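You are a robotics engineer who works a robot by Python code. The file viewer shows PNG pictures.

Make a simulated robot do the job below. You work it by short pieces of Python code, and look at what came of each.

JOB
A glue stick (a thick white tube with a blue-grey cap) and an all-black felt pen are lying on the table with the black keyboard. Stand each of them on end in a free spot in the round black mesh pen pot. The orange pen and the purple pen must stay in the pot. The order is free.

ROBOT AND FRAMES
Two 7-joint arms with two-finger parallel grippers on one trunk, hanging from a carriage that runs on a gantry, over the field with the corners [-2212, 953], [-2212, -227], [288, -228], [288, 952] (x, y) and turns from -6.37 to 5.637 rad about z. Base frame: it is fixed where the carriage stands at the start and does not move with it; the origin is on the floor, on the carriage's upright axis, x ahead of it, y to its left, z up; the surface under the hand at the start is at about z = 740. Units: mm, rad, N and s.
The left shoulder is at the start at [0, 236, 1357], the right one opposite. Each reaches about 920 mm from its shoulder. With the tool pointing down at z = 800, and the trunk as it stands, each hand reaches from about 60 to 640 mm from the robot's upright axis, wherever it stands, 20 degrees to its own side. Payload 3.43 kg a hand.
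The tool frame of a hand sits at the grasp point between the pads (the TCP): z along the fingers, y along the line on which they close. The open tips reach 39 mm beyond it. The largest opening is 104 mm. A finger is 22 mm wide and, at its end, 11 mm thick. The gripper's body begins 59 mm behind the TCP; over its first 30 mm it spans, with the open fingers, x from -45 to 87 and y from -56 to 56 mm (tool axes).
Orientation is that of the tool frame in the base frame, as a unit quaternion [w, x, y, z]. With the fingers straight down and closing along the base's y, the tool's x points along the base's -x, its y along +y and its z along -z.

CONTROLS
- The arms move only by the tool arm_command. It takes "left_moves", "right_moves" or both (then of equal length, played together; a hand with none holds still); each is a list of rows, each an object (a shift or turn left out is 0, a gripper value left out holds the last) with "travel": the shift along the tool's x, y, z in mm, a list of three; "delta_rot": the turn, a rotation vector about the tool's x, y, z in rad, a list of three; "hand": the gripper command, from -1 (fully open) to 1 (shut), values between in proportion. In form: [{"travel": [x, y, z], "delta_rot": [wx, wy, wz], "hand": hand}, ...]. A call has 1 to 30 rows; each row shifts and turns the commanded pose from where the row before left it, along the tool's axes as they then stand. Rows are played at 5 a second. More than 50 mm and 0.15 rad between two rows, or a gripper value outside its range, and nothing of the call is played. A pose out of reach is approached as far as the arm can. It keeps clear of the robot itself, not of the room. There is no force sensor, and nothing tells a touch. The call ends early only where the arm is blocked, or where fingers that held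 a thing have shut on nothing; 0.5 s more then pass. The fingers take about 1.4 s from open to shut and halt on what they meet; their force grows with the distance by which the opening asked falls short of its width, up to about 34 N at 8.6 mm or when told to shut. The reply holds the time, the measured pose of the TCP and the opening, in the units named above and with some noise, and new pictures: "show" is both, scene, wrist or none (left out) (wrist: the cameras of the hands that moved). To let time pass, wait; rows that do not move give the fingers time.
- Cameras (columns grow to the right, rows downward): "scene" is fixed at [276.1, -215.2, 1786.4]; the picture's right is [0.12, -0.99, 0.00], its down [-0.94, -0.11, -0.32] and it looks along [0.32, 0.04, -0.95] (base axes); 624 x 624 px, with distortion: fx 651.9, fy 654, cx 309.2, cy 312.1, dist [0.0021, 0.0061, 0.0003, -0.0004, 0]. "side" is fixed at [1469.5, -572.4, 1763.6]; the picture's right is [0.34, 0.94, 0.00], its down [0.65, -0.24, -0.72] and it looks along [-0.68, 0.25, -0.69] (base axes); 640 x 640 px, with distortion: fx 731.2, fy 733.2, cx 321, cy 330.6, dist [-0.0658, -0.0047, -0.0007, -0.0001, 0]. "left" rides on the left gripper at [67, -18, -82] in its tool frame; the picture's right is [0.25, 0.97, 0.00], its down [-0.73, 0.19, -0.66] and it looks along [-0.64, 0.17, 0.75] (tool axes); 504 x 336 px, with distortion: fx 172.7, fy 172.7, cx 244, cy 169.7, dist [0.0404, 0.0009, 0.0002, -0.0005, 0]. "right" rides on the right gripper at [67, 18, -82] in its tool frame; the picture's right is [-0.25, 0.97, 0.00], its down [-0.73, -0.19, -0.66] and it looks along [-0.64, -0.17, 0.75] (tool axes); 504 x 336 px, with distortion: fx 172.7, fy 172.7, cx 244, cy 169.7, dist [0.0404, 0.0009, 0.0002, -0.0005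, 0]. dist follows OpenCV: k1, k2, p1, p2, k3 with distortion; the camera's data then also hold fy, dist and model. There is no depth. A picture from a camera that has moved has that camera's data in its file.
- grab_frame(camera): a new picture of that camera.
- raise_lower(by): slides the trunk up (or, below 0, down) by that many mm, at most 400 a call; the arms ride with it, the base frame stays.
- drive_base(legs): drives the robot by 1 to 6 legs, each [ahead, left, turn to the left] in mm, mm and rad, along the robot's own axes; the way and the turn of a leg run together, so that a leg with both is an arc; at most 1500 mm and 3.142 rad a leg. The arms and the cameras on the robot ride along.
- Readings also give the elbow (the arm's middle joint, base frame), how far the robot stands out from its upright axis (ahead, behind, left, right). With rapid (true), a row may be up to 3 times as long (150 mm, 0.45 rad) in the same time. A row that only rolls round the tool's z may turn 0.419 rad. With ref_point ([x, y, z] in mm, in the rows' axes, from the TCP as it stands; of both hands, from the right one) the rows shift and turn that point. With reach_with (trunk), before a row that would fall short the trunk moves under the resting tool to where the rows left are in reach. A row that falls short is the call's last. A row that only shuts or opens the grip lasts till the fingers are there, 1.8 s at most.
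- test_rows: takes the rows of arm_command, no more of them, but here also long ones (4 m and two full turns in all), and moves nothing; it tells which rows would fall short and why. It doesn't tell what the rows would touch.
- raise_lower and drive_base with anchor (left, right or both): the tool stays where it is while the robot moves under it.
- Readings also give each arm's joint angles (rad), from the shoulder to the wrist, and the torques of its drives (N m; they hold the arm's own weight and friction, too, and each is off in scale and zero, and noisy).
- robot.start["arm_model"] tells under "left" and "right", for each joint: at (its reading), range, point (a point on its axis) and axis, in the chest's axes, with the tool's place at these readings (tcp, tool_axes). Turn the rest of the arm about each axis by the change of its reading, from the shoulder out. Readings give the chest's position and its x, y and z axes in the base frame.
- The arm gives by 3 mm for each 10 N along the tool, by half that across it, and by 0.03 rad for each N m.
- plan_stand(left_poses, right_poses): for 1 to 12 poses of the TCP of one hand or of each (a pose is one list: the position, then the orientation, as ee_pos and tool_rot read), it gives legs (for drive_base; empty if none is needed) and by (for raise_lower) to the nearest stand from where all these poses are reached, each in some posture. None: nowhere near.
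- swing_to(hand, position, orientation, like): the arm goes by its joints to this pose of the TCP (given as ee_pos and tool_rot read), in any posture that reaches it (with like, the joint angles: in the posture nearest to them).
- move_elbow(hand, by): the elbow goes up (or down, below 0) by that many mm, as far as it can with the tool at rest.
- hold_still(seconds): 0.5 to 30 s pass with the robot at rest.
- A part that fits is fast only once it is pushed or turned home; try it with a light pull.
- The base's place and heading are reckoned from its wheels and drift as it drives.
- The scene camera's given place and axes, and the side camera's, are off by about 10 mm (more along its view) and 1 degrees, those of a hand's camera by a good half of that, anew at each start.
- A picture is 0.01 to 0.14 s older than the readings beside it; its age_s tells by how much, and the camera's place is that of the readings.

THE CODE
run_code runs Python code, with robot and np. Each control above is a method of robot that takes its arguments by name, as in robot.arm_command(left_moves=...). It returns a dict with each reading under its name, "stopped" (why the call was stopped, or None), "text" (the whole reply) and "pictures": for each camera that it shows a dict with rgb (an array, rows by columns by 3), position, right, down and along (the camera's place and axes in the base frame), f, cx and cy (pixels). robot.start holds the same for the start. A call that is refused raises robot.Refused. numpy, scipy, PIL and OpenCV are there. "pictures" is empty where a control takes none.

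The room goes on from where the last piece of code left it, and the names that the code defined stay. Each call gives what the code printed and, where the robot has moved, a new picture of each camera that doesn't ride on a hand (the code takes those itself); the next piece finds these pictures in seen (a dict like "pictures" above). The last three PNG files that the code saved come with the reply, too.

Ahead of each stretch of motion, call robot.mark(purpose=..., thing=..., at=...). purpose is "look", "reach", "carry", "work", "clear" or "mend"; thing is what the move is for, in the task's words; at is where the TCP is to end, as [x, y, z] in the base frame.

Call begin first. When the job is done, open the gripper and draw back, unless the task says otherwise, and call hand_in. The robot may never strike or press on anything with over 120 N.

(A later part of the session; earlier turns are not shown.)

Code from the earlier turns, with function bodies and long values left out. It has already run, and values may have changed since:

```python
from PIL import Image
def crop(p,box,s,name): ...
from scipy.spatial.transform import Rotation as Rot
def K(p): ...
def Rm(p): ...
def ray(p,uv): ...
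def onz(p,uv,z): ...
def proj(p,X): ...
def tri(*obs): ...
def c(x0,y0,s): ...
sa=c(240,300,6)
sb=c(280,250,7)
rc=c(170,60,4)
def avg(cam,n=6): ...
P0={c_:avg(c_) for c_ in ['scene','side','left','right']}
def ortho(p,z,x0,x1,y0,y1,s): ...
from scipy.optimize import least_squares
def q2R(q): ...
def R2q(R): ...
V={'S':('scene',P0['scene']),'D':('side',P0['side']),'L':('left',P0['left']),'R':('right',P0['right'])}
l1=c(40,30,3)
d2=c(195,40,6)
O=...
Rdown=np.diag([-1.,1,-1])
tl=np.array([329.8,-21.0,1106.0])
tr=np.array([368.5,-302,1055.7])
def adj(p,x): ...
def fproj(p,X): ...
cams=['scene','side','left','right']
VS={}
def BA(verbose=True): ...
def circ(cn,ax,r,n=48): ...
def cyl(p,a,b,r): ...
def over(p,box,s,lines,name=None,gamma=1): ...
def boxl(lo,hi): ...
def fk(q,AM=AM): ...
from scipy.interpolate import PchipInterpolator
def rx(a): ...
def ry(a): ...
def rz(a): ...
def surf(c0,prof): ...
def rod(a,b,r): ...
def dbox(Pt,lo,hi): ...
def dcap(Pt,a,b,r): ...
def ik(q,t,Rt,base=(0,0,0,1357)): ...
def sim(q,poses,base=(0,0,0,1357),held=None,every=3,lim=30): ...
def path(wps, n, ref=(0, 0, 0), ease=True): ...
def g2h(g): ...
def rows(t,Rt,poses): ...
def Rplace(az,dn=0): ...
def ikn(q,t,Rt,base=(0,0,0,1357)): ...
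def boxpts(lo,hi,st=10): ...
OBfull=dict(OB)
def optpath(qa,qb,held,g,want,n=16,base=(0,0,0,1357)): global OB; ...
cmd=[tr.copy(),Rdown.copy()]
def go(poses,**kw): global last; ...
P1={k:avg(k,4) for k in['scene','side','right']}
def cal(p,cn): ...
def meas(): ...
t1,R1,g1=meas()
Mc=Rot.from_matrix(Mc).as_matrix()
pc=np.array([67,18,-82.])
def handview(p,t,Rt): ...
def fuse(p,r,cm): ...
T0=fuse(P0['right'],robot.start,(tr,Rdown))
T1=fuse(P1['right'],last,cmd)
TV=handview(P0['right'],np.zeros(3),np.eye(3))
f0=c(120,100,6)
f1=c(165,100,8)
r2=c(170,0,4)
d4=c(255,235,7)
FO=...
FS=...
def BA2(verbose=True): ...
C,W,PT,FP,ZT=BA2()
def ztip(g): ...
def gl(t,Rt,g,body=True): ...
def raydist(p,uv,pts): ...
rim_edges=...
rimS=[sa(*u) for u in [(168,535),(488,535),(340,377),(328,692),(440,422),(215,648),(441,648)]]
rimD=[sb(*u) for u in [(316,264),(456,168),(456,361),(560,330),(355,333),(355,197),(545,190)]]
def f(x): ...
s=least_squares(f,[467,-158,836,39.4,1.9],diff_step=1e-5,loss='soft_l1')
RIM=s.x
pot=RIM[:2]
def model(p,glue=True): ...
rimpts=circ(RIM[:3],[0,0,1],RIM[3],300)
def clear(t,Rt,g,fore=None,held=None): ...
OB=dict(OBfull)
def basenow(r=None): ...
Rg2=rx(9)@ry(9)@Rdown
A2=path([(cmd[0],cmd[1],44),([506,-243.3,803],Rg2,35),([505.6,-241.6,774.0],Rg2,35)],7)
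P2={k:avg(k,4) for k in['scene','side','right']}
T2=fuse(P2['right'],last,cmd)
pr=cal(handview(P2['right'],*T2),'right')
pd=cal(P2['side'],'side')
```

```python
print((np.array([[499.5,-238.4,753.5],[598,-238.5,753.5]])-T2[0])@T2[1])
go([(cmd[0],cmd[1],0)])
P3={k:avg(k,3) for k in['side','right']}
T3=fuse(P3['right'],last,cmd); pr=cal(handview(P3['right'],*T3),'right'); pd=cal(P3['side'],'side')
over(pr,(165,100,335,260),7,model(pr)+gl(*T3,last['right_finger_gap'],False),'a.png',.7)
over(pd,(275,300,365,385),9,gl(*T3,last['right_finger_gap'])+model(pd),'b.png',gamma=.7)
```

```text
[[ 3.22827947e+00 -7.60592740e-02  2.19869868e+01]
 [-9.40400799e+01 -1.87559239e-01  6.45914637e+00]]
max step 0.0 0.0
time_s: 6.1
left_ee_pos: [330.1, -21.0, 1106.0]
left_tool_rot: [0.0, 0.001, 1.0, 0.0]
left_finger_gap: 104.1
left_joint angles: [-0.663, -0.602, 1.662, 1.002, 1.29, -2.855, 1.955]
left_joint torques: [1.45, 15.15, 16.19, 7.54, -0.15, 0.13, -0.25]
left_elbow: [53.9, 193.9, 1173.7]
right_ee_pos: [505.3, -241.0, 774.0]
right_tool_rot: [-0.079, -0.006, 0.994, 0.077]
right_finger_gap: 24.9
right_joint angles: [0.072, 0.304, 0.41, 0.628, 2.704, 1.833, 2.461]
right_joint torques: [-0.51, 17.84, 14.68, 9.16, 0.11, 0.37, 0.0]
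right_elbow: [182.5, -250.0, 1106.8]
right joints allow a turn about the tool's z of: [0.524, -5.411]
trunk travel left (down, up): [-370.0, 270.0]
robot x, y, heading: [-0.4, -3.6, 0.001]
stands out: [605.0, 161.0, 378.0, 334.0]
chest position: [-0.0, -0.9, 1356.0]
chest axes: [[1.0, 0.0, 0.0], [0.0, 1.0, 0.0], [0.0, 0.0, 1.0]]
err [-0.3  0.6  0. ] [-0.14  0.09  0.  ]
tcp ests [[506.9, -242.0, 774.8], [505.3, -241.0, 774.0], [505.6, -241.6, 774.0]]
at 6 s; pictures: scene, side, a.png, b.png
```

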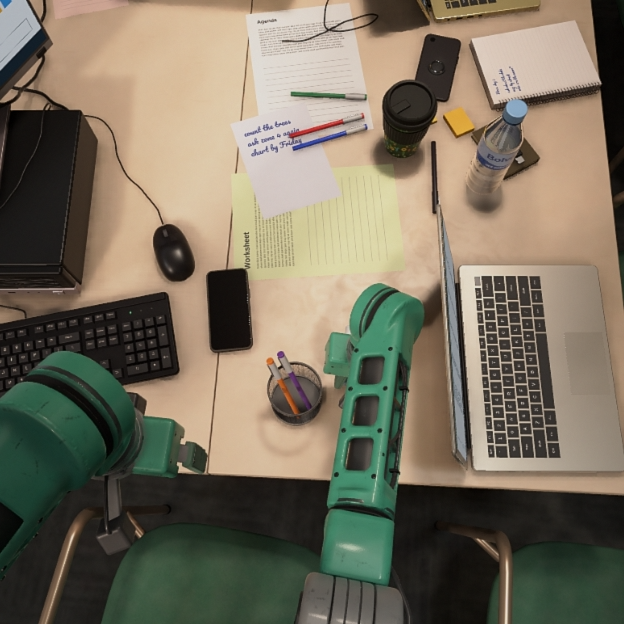

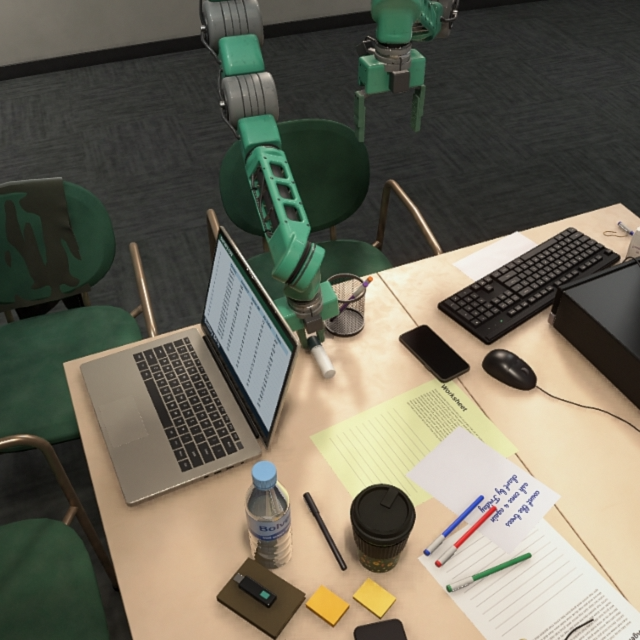

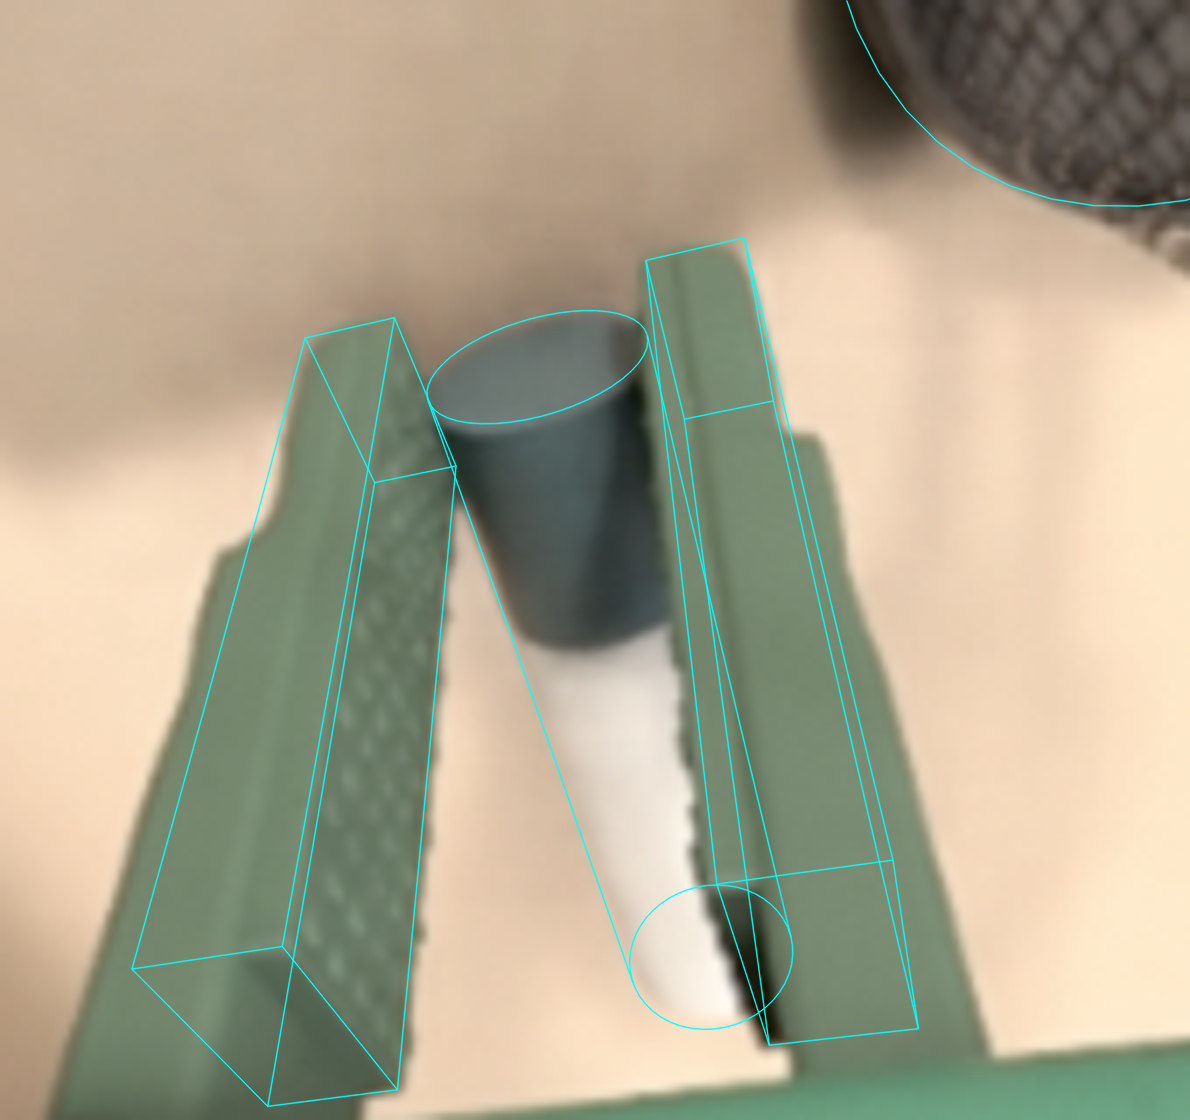

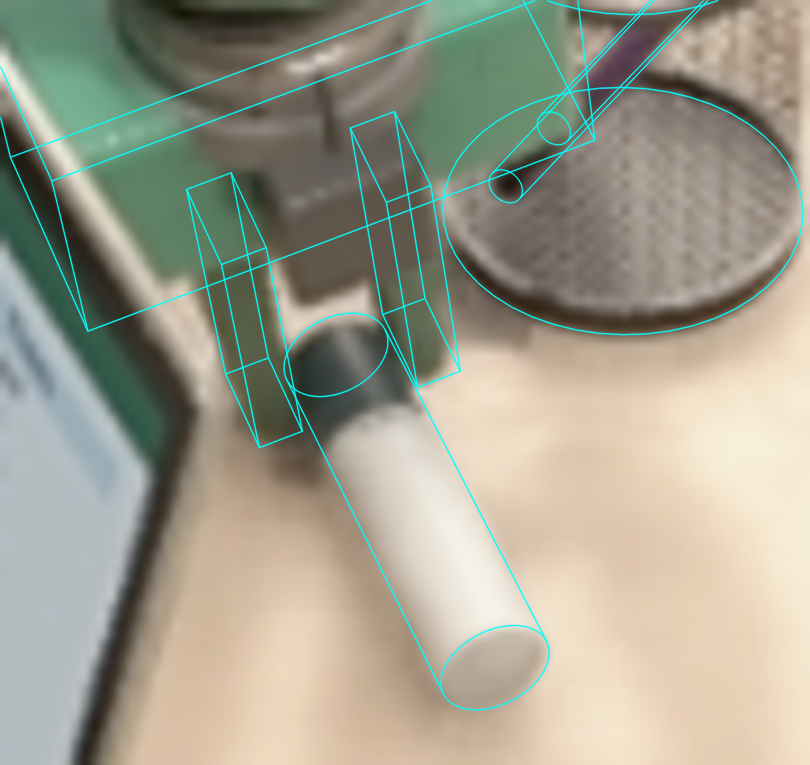

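```python
gt,gb=np.array([3.0,0,21.6]),np.array([-94.3,0,6.2]); ga=(gt-gb)/np.linalg.norm(gt-gb)
held=(gt-10*ga,gb+6*ga,13)
sv=(PT['purple']-PT['purple_b'])[:2]; sv/=np.linalg.norm(sv); nv=np.array([sv[1],-sv[0]]); print(sv,nv)
def sn(X): X=np.array(X); return np.round([(X[:2]-pot)@sv,(X[:2]-pot)@nv,X[2]],1)
def XY(s,n,z): return np.array([*(pot+s*sv+n*nv),z])
for k in['purple_b','purple_c','purple','orange_b','orange_c','orange']: print(k,sn(PT[k]))
Rp=Rplace(37,-9); print(Rp@ga)
tP=XY(-1,22,851)-Rp@gb; print(tP)
qn=np.array(last['right_joint angles']); B=basenow()
Ra=rx(4)@ry(5)@Rdown; ta=np.array([511,-245,862.])
qa,_,_=ikn(qn,ta,Ra,B); qb,_,_=ikn(np.array([.3,-.5,.5,1.4,2.3,-1.3,1.4]),tP,Rp,B)
F=optpath(qa,qb,held,25,{'lid':45,'lefthand':45,'pot':35,'purple':35,'orange':35},base=B)
mid=F(np.linspace(0,1,13))
wps=[(cmd[0],cmd[1],0),(cmd[0]+[2.5,-2,40],rx(8)@ry(8.5)@Rdown,0),(ta+[0,0,-8],Ra,0)]+[(t+[0,0,6*np.sin(np.pi*i/12)],R_,0) for i,(t,R_,g) in enumerate(mid)][2:-1]+[(tP,Rp,0)]
A3=path(wps,30)
sim(qn,[(t,R_,25) for t,R_,g in A3],B,held=held,lim=50,every=2)
print(robot.test_rows(right_moves=rows(*cmd,A3))['text'])
```

```text
[0.74357556 0.66865192] [ 0.66865192 -0.74357556]
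purple_b [-24.8   9.5 746.5]
purple_c [ 23.6   9.2 839. ]
purple [ 47.4   9.5 870.9]
orange_b [-24.2 -13.2 745.9]
orange_c [ 25.6  -9.5 839. ]
orange [ 48.6  -9.  870.2]
[-8.65266311e-05 -6.52024933e-05  9.99999994e-01]
[ 464.55147665 -188.20460145  943.16911683]
0 [ 506. -242.  783.] [0.07 0.28 0.44 0.65 2.69 1.87 2.45] 0.0 wrist [ 540. -275.  992.] elb [ 179. -249. 1104.]
2 [ 508. -244.  820.] [0.07 0.2  0.55 0.73 2.61 1.99 2.41] 0.0 wrist [ 539. -272. 1030.] elb [ 169. -248. 1104.]
4 [ 513. -245.  857.] [0.03 0.07 0.66 0.86 2.5  2.03 2.42] 0.0 wrist [ 525. -253. 1071.] elb [ 148. -241. 1099.]
6 [ 528. -243.  864.] [-0.02 -0.01  0.68  0.97  2.48  1.85  2.34] 0.0 wrist [ 506. -227. 1077.] elb [ 128. -234. 1091.]
8 [ 546. -241.  869.] [-0.06 -0.1   0.68  1.07  2.48  1.61  2.19] 0.0 wrist [ 481. -206. 1071.] elb [ 104. -230. 1080.]
10 [ 559. -238.  877.] [-0.1  -0.18  0.67  1.15  2.45  1.36  2.09] 0.0 wrist [ 455. -190. 1058.] elb [  79. -229. 1071.]
12 [ 568. -235.  885.] [-0.13 -0.26  0.64  1.22  2.42  1.1   2.  ] 0.0 wrist [ 428. -181. 1039.] elb [  54. -230. 1064.]
14 [ 573. -231.  895.] [-0.14 -0.32  0.61  1.27  2.39  0.83  1.9 ] 0.0 wrist [ 403. -182. 1017.] elb [  31. -233. 1058.]
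16 [ 573. -226.  906.] [-0.12 -0.38  0.59  1.3   2.37  0.54  1.8 ] 0.0 wrist [ 381. -191.  995.] elb [  10. -236. 1055.]
18 [ 570. -221.  921.] [-0.08 -0.43  0.58  1.31  2.37  0.23  1.67] 0.0 wrist [ 363. -209.  976.] elb [  -6. -237. 1055.]
20 [ 561. -219.  938.] [-0.01 -0.5   0.65  1.26  2.32 -0.11  1.61] 0.0 wrist [ 348. -235.  960.] elb [ -17. -237. 1060.]
22 [ 543. -216.  952.] [-0.29 -0.45  0.75  1.32  1.94  1.08  1.96] 0.0 wrist [ 375. -125. 1050.] elb [  12. -233. 1067.]
24 [ 514. -207.  955.] [ 0.16 -0.48  0.46  1.36  2.27 -0.74  1.5 ] 0.0 wrist [ 317. -288.  932.] elb [ -38. -231. 1050.]
26 [ 487. -197.  951.] [ 0.22 -0.47  0.43  1.36  2.28 -1.01  1.46] 0.0 wrist [ 306. -307.  919.] elb [ -41. -227. 1049.]
28 [ 469. -190.  945.] [ 0.25 -0.48  0.42  1.35  2.28 -1.14  1.45] 0.0 wrist [ 297. -314.  911.] elb [ -44. -225. 1049.]
29 [ 465. -188.  943.] [ 0.26 -0.48  0.42  1.35  2.28 -1.17  1.44] 0.0 wrist [ 295. -316.  910.] elb [ -45. -225. 1049.]
{'lid-body': (44.6, 3), 'lid-cam': (39.8, 19), 'lid-wrist': (23.7, 0), 'lid-fore': (33.7, 0), 'pot-fing': (17.5, 0), 'pot-body': (15.9, 0), 'pot-cam': (35.4, 0), 'pot-held': (12.4, 27), 'purple-fing': (39.2, 0), 'purple-body': (40.4, 11), 'purple-held': (17.6, 29), 'orange-held': (28.5, 29), 'lefthand-wrist': (1.6, 22), 'lefthand-fore': (7.5, 22)}
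max step 28.2 1.454
right hand would fall short: row 23, 24, 25, 26, 27, 28, 29, 30 (row 23: the arm can't take that pose from this posture; short by 10.0 mm and 0.89 rad; another posture of the arm reaches the last pose; with reach_with the robot looks for a place from which the rows are in reach)
at 6 s; pictures: scene, side
```

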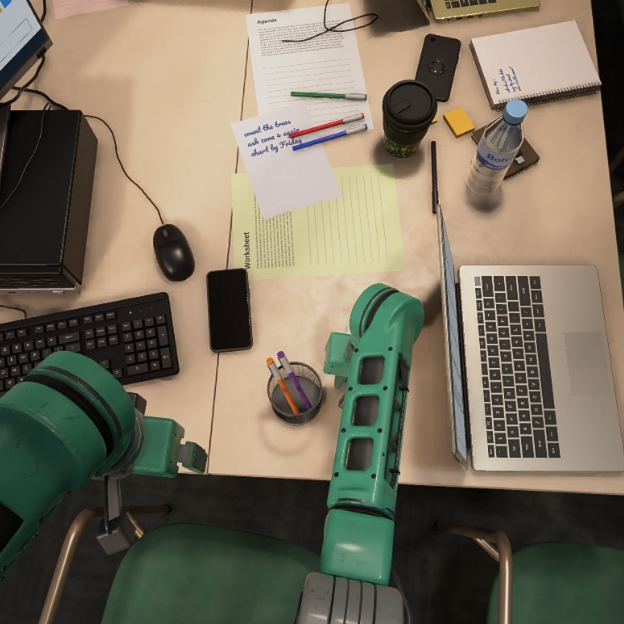

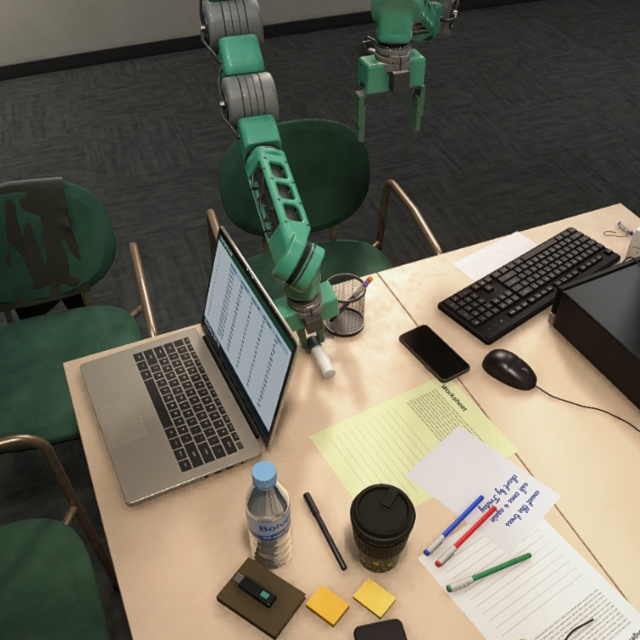

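```python
def path(wps,n,ref=(0,0,0),e0=.25,e1=.25,wr=300):
    ref=np.array(ref,float); Pp=np.array([w[0] for w in wps],float); Rs=Rot.from_matrix(np.array([w[1] for w in wps])); G=np.array([w[2] for w in wps],float)
    dl=np.sqrt(np.linalg.norm(np.diff(Pp,axis=0),axis=1)**2+(wr*(Rs[:-1].inv()*Rs[1:]).magnitude())**2)+1e-3; s=np.r_[0,np.cumsum(dl)]
    u=(np.arange(n)+.5)/n; v=np.minimum(1,np.minimum(u/max(e0,1e-6),(1-u)/max(e1,1e-6))+0.1); ss=np.minimum(np.cumsum(v)/v.sum()*s[-1],s[-1])
    Q=Rs.as_quat()
    for i in range(1,len(Q)):
        if Q[i]@Q[i-1]<0: Q[i]*=-1
    pp=PchipInterpolator(s,Pp)(ss); RR=Rot.from_quat(PchipInterpolator(s,Q)(ss)).as_matrix(); gg=np.interp(ss,s,G)
    return [(pp[i]-RR[i]@ref,RR[i],gg[i]) for i in range(n)]
A3=path(wps,35,e0=.2,e1=.1)
sim(qn,[(t,R_,25) for t,R_,g in A3],B,held=held,lim=50,every=4)
rows(*cmd,A3)
print(robot.test_rows(right_moves=rows(*cmd,A3[5:]))['text'])
```

```text
0 [ 506. -242.  781.] [0.07 0.28 0.44 0.65 2.69 1.86 2.45] 0.0 wrist [ 540. -275.  991.] elb [ 179. -250. 1104.]
4 [ 511. -245.  854.] [0.04 0.1  0.65 0.84 2.52 2.05 2.41] 0.0 wrist [ 529. -259. 1068.] elb [ 153. -243. 1102.]
8 [ 536. -242.  866.] [-0.04 -0.05  0.68  1.01  2.48  1.75  2.27] 0.0 wrist [ 496. -217. 1075.] elb [ 118. -232. 1086.]
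12 [ 559. -238.  877.] [-0.1  -0.18  0.67  1.15  2.45  1.37  2.09] 0.0 wrist [ 455. -190. 1059.] elb [  79. -229. 1072.]
16 [ 571. -233.  890.] [-0.14 -0.29  0.63  1.25  2.4   0.96  1.95] 0.0 wrist [ 415. -180. 1028.] elb [  41. -231. 1061.]
20 [ 573. -225.  907.] [-0.12 -0.38  0.58  1.31  2.37  0.51  1.79] 0.0 wrist [ 379. -192.  993.] elb [   8. -236. 1055.]
24 [ 565. -220.  932.] [-0.03 -0.49  0.64  1.27  2.36  0.01  1.61] 0.0 wrist [ 353. -225.  966.] elb [ -14. -237. 1059.]
28 [ 538. -214.  954.] [ 0.1  -0.51  0.59  1.28  2.29 -0.52  1.52] 0.0 wrist [ 331. -271.  943.] elb [ -28. -234. 1057.]
32 [ 480. -194.  949.] [ 0.24 -0.52  0.53  1.29  2.29 -1.07  1.44] 0.0 wrist [ 302. -310.  916.] elb [ -40. -227. 1054.]
34 [ 465. -188.  943.] [ 0.26 -0.52  0.51  1.29  2.29 -1.18  1.43] 0.0 wrist [ 295. -316.  910.] elb [ -43. -225. 1054.]
{'lid-body': (44.5, 4), 'lid-cam': (40.1, 24), 'lid-wrist': (23.5, 0), 'lid-fore': (33.5, 0), 'pot-fing': (17.4, 0), 'pot-body': (14.1, 0), 'pot-cam': (34.0, 0), 'pot-held': (12.5, 33), 'purple-fing': (39.0, 0), 'purple-body': (40.6, 13), 'purple-held': (17.6, 34), 'orange-held': (28.5, 34)}
max step 24.0 0.16
max step 85.5 0.189
every row is in reach
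at 6 s; pictures: scene, side
```

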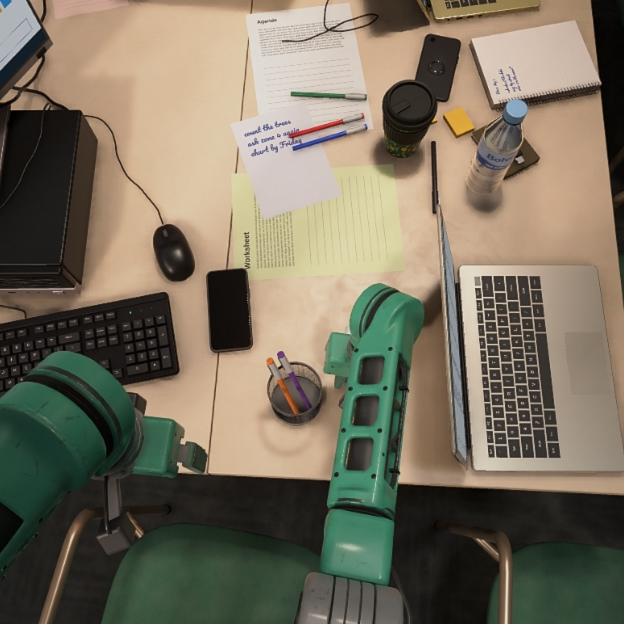

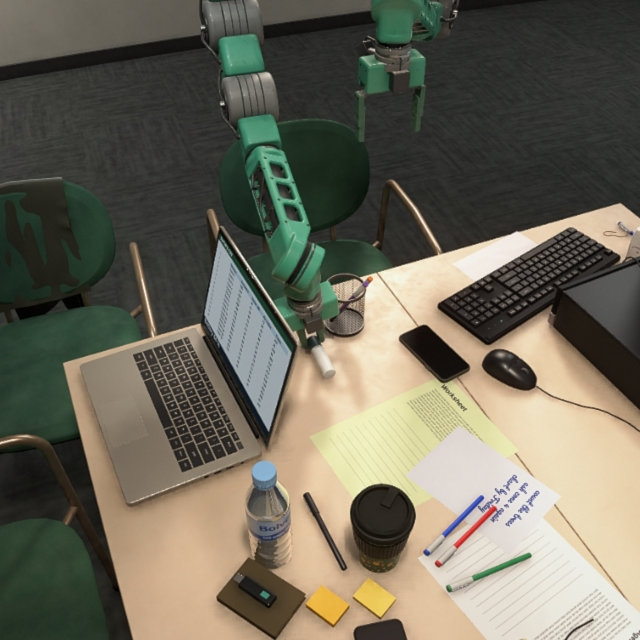

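```python
A3=path(wps,39,e0=.2,e1=.1); rows(*cmd,A3)
robot.mark(purpose='carry',thing='glue stick',at=[466,-190,852])
go(A3[:9])
P4={k:avg(k,3) for k in['side','right']}
def show(Pn,T,heldcyl=None,box=(0,0,504,336),s=3,sbox=(270,190,400,350),ss=7,extra=[]):
    pr=cal(handview(Pn['right'],*T),'right'); pd=cal(Pn['side'],'side'); g=last['right_finger_gap']
    H=lambda p: cyl(p,T[0]+T[1]@heldcyl[0],T[0]+T[1]@heldcyl[1],heldcyl[2]) if heldcyl else []
    over(pr,box,s,model(pr,False)+H(pr)+extra,'a.png',.7)
    Image.fromarray(np.hstack([over(pd,sbox,ss,gl(*T,g,False)+model(pd,False)+H(pd)+extra,gamma=.7),over(pd,sbox,ss,[],gamma=.7)])).save('b.png')
    return pr,pd
T4=fuse(P4['right'],last,cmd); show(P4,T4,(gt,gb,12.2),box=(120,60,400,280),s=4,sbox=(260,220,400,360),ss=5)
print(robot.test_rows(right_moves=rows(*cmd,A3[9:]))['text'])
```

```text
max step 23.2 0.143
max step 23.2 0.137
time_s: 8.4
left_ee_pos: [329.8, -21.0, 1105.9]
left_tool_rot: [0.0, 0.001, 1.0, 0.0]
left_finger_gap: 104.1
left_joint angles: [-0.663, -0.602, 1.662, 1.0, 1.29, -2.855, 1.955]
left_joint torques: [1.41, 14.83, 15.87, 7.79, -0.25, 0.13, -0.26]
left_elbow: [53.9, 193.9, 1173.7]
right_ee_pos: [527.3, -244.3, 864.6]
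right_tool_rot: [0.051, -0.125, 0.99, -0.049]
right_finger_gap: 24.9
right_joint angles: [-0.021, -0.016, 0.668, 0.984, 2.468, 1.848, 2.325]
right_joint torques: [-0.1, 15.87, 15.4, 10.45, -0.07, -0.18, 0.05]
right_elbow: [126.1, -236.9, 1090.6]
right joints allow a turn about the tool's z of: [0.698, -5.411]
trunk travel left (down, up): [-370.0, 270.0]
robot x, y, heading: [-0.4, -3.6, 0.001]
stands out: [568.0, 162.0, 378.0, 308.0]
chest position: [-0.2, -0.9, 1356.0]
chest axes: [[1.0, 0.0, -0.0002], [0.0, 1.0, 0.0], [0.0002, 0.0, 1.0]]
err [-2.1 -1.1  0.2] [ 0.01  0.16 -0.16]
tcp ests [[528.6, -243.9, 864.6], [527.3, -244.3, 864.6], [529.4, -243.2, 864.4]]
max step 16.5 0.143
every row is in reach
at 8 s; pictures: scene, side, a.png, b.png
```

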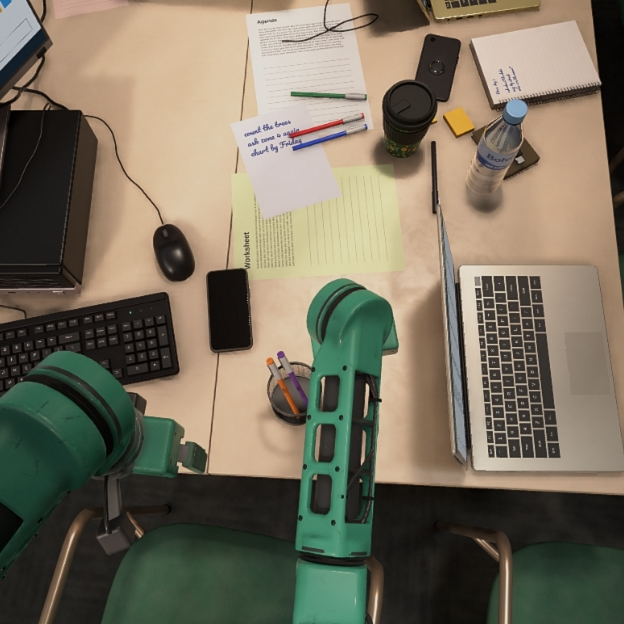

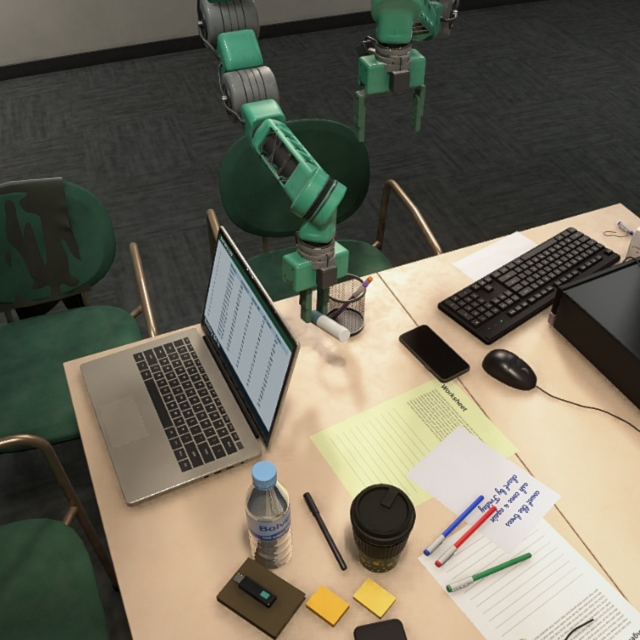

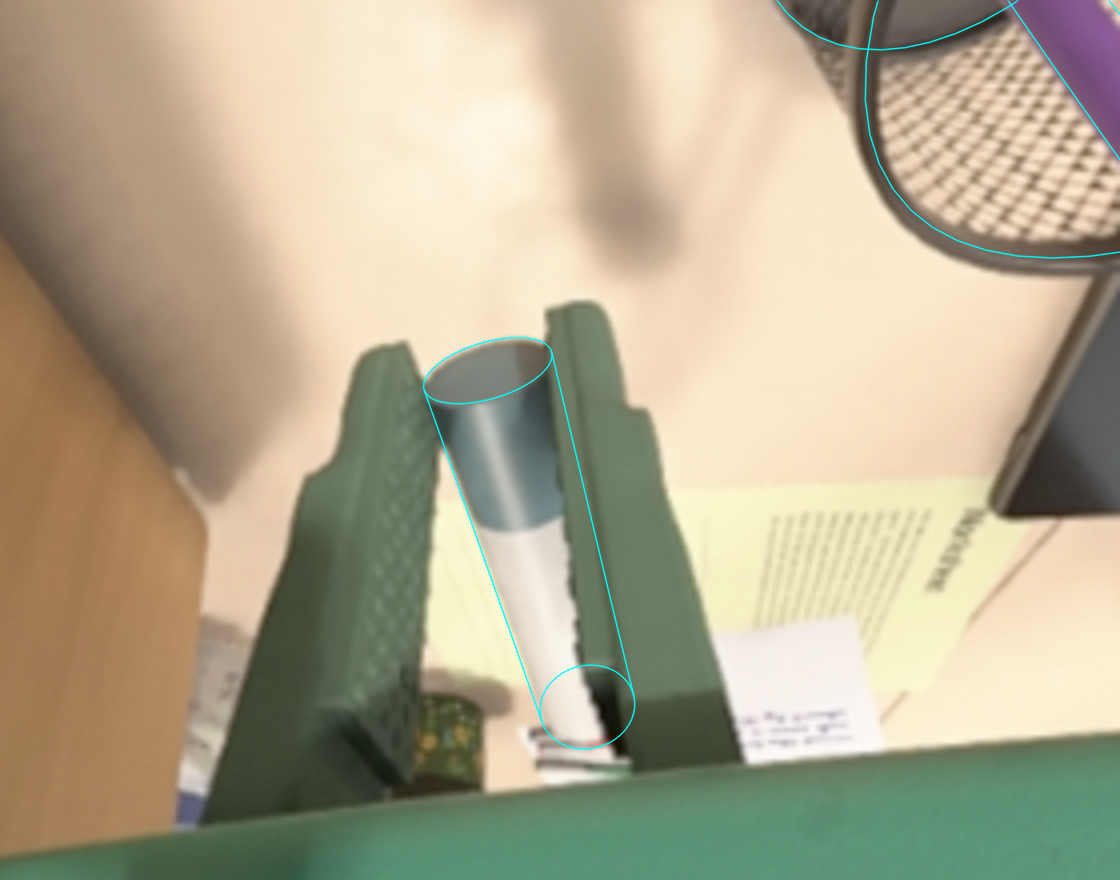

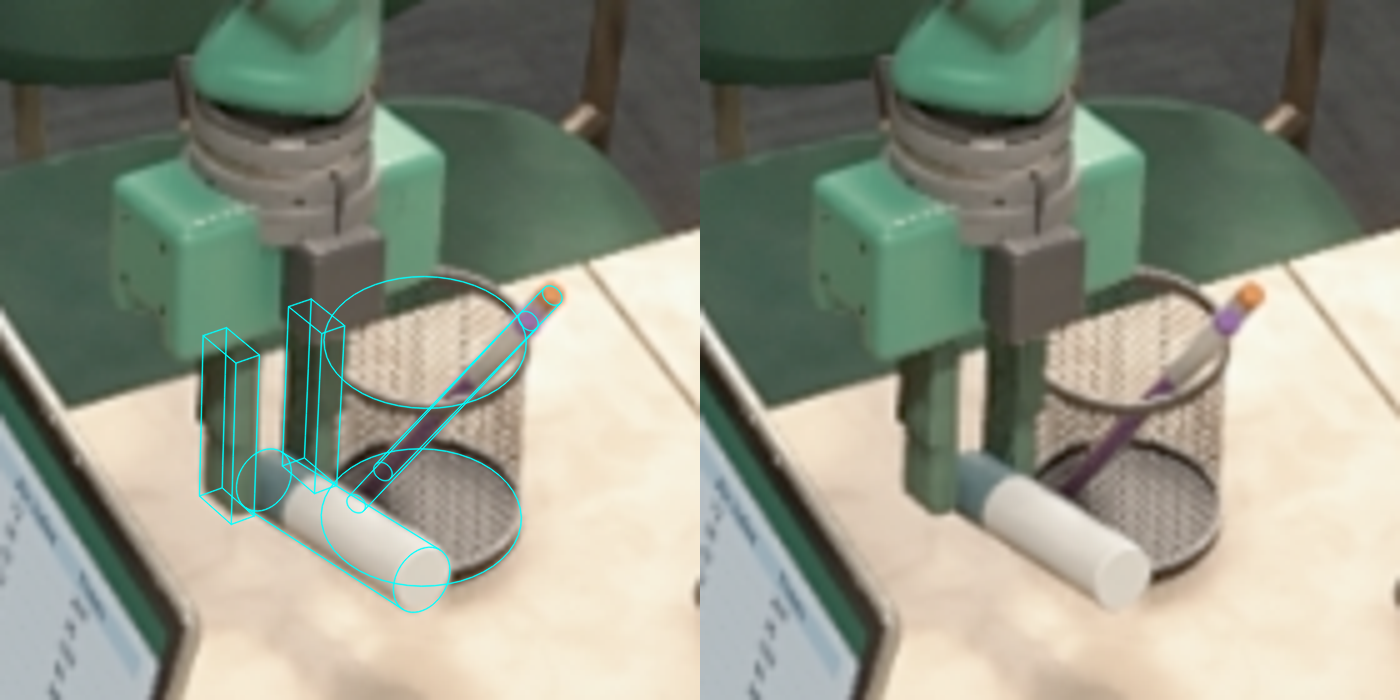

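```python
go(A3[9:])
P5={k:avg(k,4) for k in['scene','side','right','left']}
T5=fuse(P5['right'],last,cmd); pr,pd=show(P5,T5,(gt,gb,12.2),box=(160,100,360,280),s=6,sbox=(280,200,390,345),ss=7)
def others(Pn,T,hc):
    ps=cal(Pn['scene'],'scene'); pl=dict(W['L']); pl['rgb']=Pn['left']['rgb']
    H=lambda p: cyl(p,T[0]+T[1]@hc[0],T[0]+T[1]@hc[1],hc[2]) if hc else []
    a=[over(ps,(255,335,345,435),7,l,gamma=.7) for l in(model(ps,False)+H(ps),[])]
    b=[over(pl,(105,75,210,180),6,l,gamma=.7) for l in(model(pl,False)+H(pl),[])]
    Image.fromarray(np.vstack([np.hstack(a),np.hstack(b)])).save('c.png')
others(P5,T5,(gt,gb,12.2)); print(sn(T5[0]+T5[1]@gb),sn(T5[0]+T5[1]@gt))
```

```text
max step 16.5 0.143
time_s: 15.0
left_ee_pos: [330.1, -21.0, 1106.0]
left_tool_rot: [0.0, 0.001, 1.0, 0.0]
left_finger_gap: 104.1
left_joint angles: [-0.663, -0.602, 1.662, 1.002, 1.29, -2.855, 1.955]
left_joint torques: [1.4, 15.09, 15.99, 7.67, -0.17, 0.12, -0.26]
left_elbow: [53.9, 193.9, 1173.7]
right_ee_pos: [465.9, -188.5, 943.3]
right_tool_rot: [-0.242, 0.616, 0.207, 0.721]
right_finger_gap: 24.9
right_joint angles: [0.264, -0.531, 0.543, 1.262, 2.293, -1.183, 1.428]
right_joint torques: [-0.73, 6.45, 11.12, 9.96, 0.87, 0.0, 0.02]
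right_elbow: [-39.0, -223.6, 1055.3]
right joints allow a turn about the tool's z of: [1.571, -4.363]
trunk travel left (down, up): [-370.0, 270.0]
robot x, y, heading: [-0.4, -3.6, 0.001]
stands out: [500.0, 161.0, 378.0, 380.0]
chest position: [-0.0, -0.9, 1356.0]
chest axes: [[1.0, 0.0, 0.0001], [0.0, 1.0, 0.0], [-0.0001, 0.0, 1.0]]
err [ 1.3 -0.3  0.1] [-0.03  0.01  0.13]
tcp ests [[464.9, -188.8, 943.2], [465.9, -188.5, 943.3], [464.6, -188.2, 943.2]]
[-7.000e-01  2.260e+01  8.511e+02] [-8.000e-01  2.260e+01  9.496e+02]
at 15 s; pictures: scene, side, a.png, b.png, c.png
```

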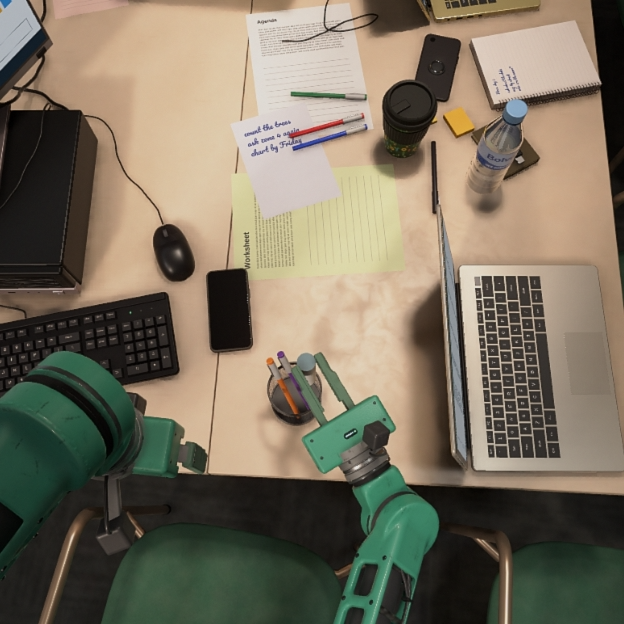

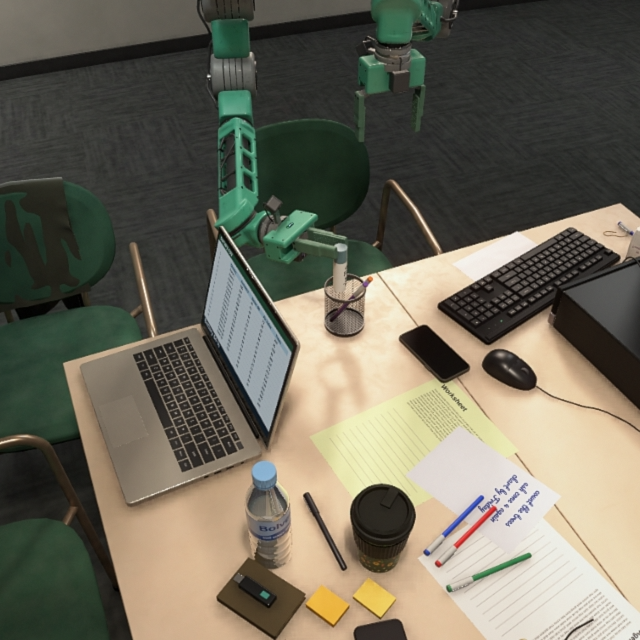

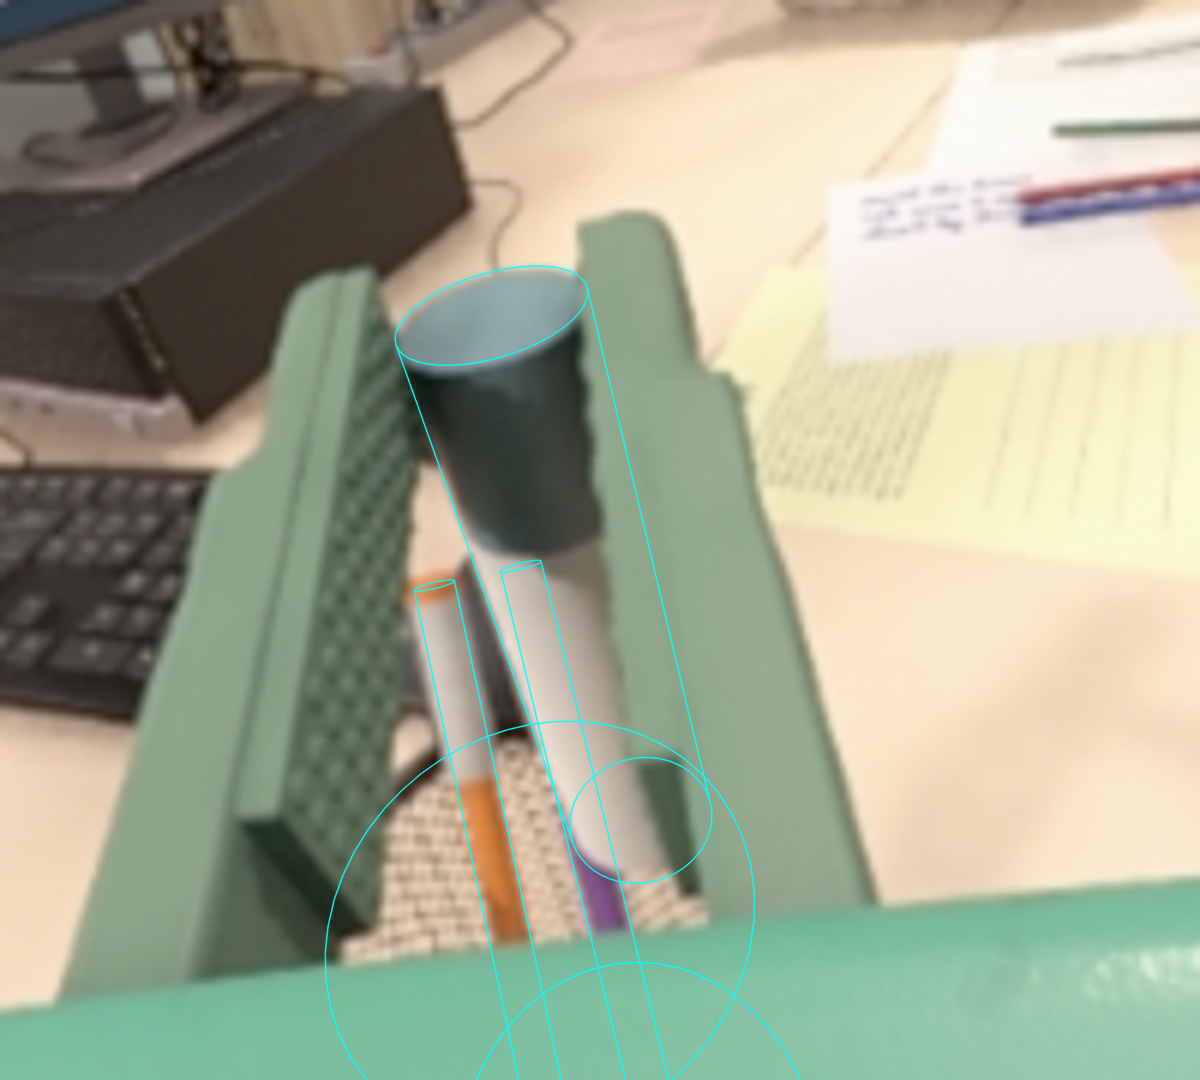

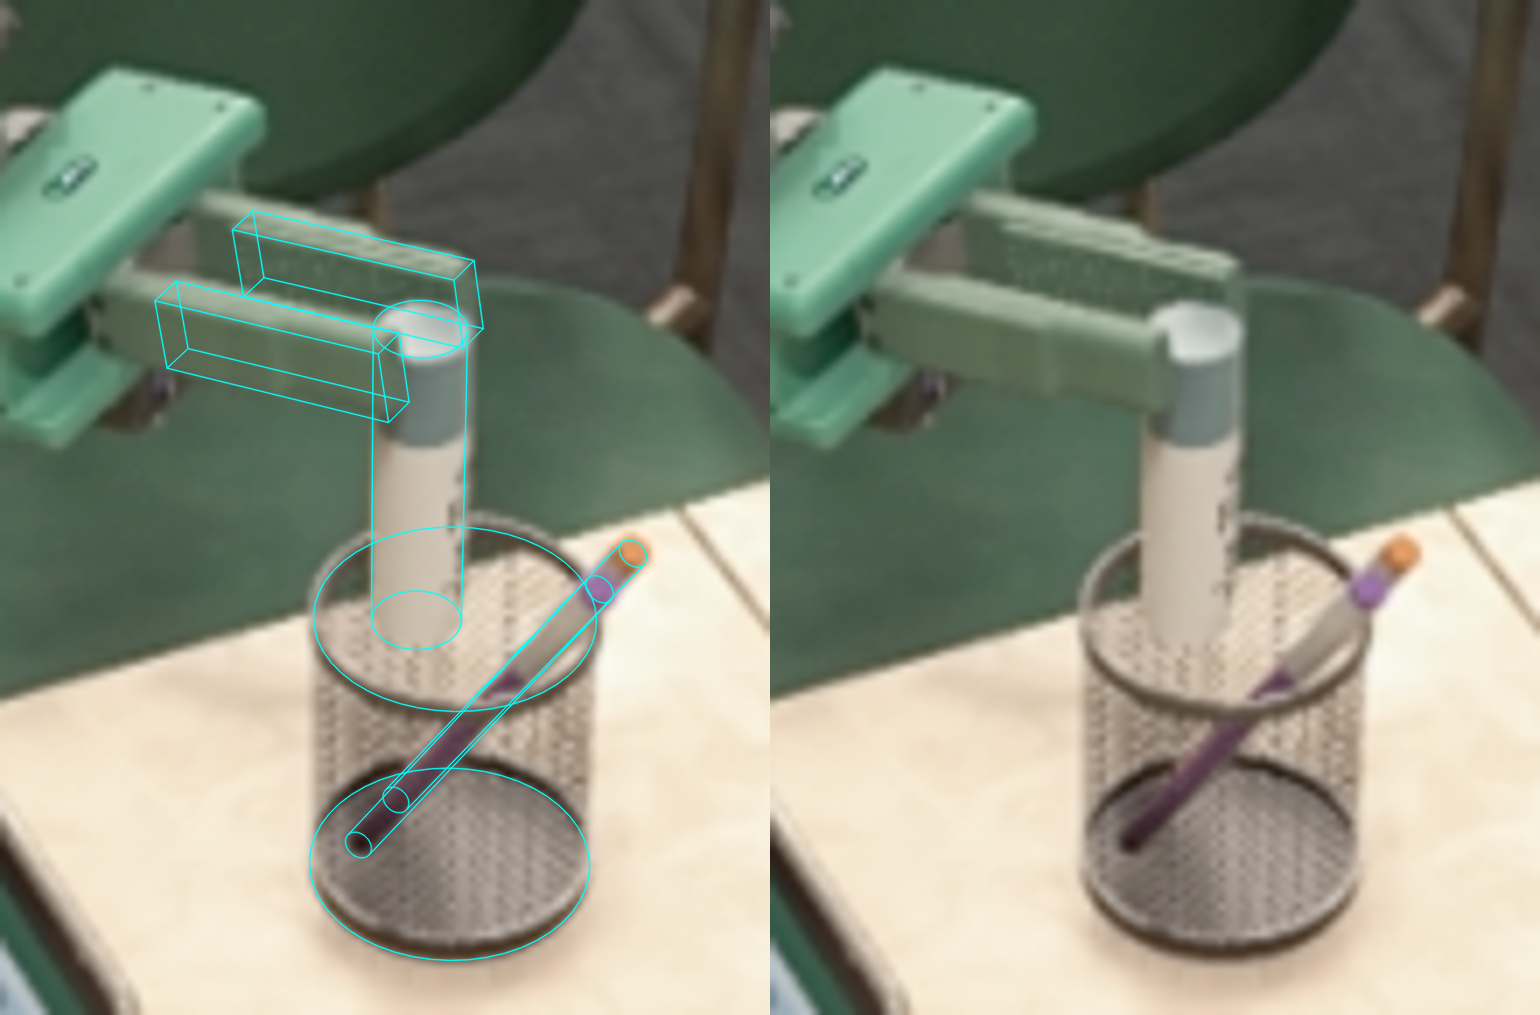

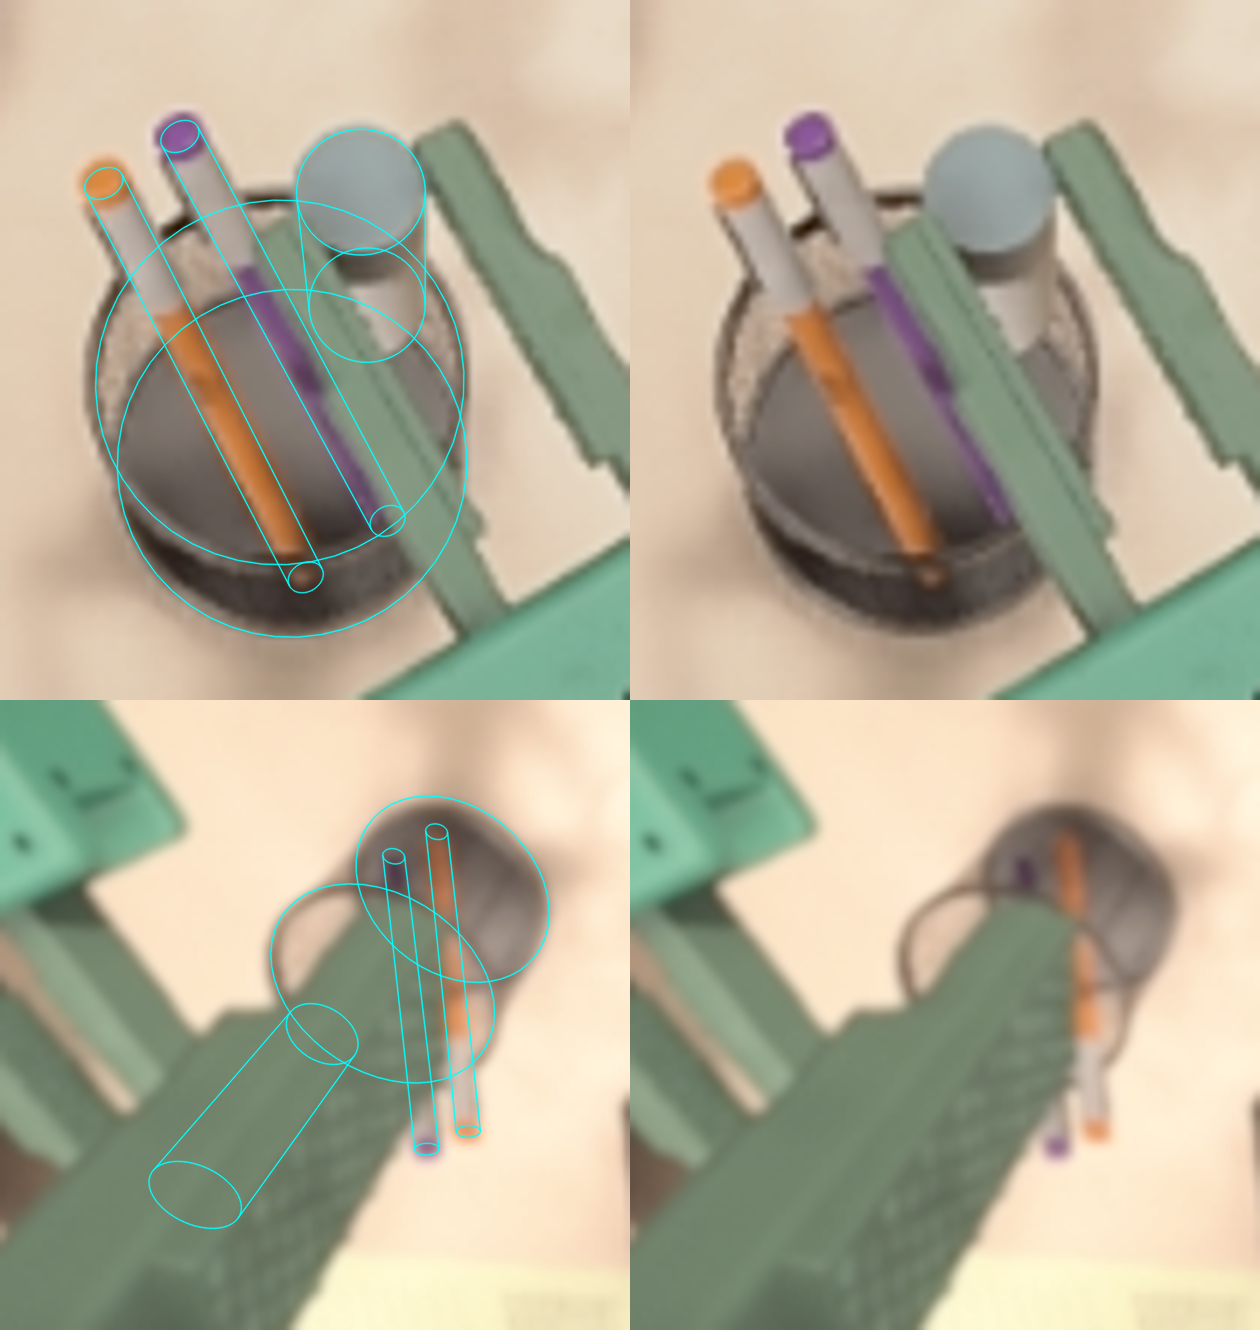

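```python
def rimclear(t,Rt,g):
    Q=(rimpts-t)@Rt; z=ztip(g); return round(min(dbox(Q,[-11,g/2,-59],[11,g/2+14,z]),dbox(Q,[-11,-g/2-14,-59],[11,-g/2,z]))-2.5,1)
for zb in(764,762,760,758): print(zb,[rimclear(XY(-1,24.5,zb)-Rp@gb,Rp,g) for g in(25,33,40)])
A4=path([(XY(-1,22,851),Rp,0),(XY(-1,22,829),Rp,0),(XY(-1,24.3,812),Rp,0),(XY(-1,24.3,786),Rp,0)],9,gb,e0=.2,e1=.4)
sim(np.array(last['right_joint angles']),[(t,R_,25) for t,R_,g in A4],basenow(),every=9)
go(A4)
P6={k:avg(k,4) for k in['scene','side','right','left']}
T6=fuse(P6['right'],last,cmd); pr,pd=show(P6,T6,(gt,gb,12.2),box=(160,100,360,280),s=6,sbox=(280,225,390,345),ss=7)
others(P6,T6,(gt,gb,12.2)); print(sn(T6[0]+T6[1]@gb),sn(T6[0]+T6[1]@gt))
```

```text
764 [np.float64(4.2), np.float64(4.2), np.float64(4.2)]
762 [np.float64(2.2), np.float64(2.2), np.float64(2.2)]
760 [np.float64(0.2), np.float64(0.2), np.float64(0.2)]
758 [np.float64(-1.8), np.float64(-1.8), np.float64(-1.8)]
0 [ 465. -188.  940.] [ 0.26 -0.53  0.54  1.26  2.3  -1.18  1.42] 0.0 wrist [ 295. -316.  906.] elb [ -41. -226. 1055.]
8 [ 466. -190.  878.] [ 0.27 -0.37  0.42  1.06  2.41 -1.27  1.29] 0.0 wrist [ 297. -317.  845.] elb [ -13. -233. 1046.]
{'pot-fing': (25.5, 8)}
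max step 9.5 0.0
time_s: 17.1
left_ee_pos: [330.1, -21.0, 1106.0]
left_tool_rot: [0.0, 0.001, 1.0, 0.0]
left_finger_gap: 104.1
left_joint angles: [-0.665, -0.602, 1.662, 1.002, 1.29, -2.855, 1.955]
left_joint torques: [1.53, 14.95, 16.14, 7.4, -0.1, 0.11, -0.24]
left_elbow: [53.9, 193.9, 1173.7]
right_ee_pos: [465.4, -190.0, 878.0]
right_tool_rot: [-0.242, 0.615, 0.206, 0.722]
right_finger_gap: 24.9
right_joint angles: [0.269, -0.368, 0.415, 1.059, 2.409, -1.276, 1.286]
right_joint torques: [-0.41, 6.97, 10.79, 9.3, 0.75, -0.22, 0.04]
right_elbow: [-13.6, -231.0, 1046.0]
right joints allow a turn about the tool's z of: [1.745, -4.189]
trunk travel left (down, up): [-370.0, 270.0]
robot x, y, heading: [-0.4, -3.6, 0.001]
stands out: [499.0, 161.0, 378.0, 381.0]
chest position: [-0.0, -0.9, 1356.0]
chest axes: [[1.0, 0.0, 0.0], [0.0, 1.0, 0.0], [0.0, 0.0, 1.0]]
err [-0.7 -0.1 -0.2] [ 0.1  -0.12  0.05]
tcp ests [[465.0, -190.3, 878.1], [465.4, -190.0, 878.0], [466.1, -189.9, 878.2]]
[ -1.3  24.  786. ] [ -1.6  24.  884.5]
at 17 s; pictures: scene, side, a.png, b.png, c.png
```

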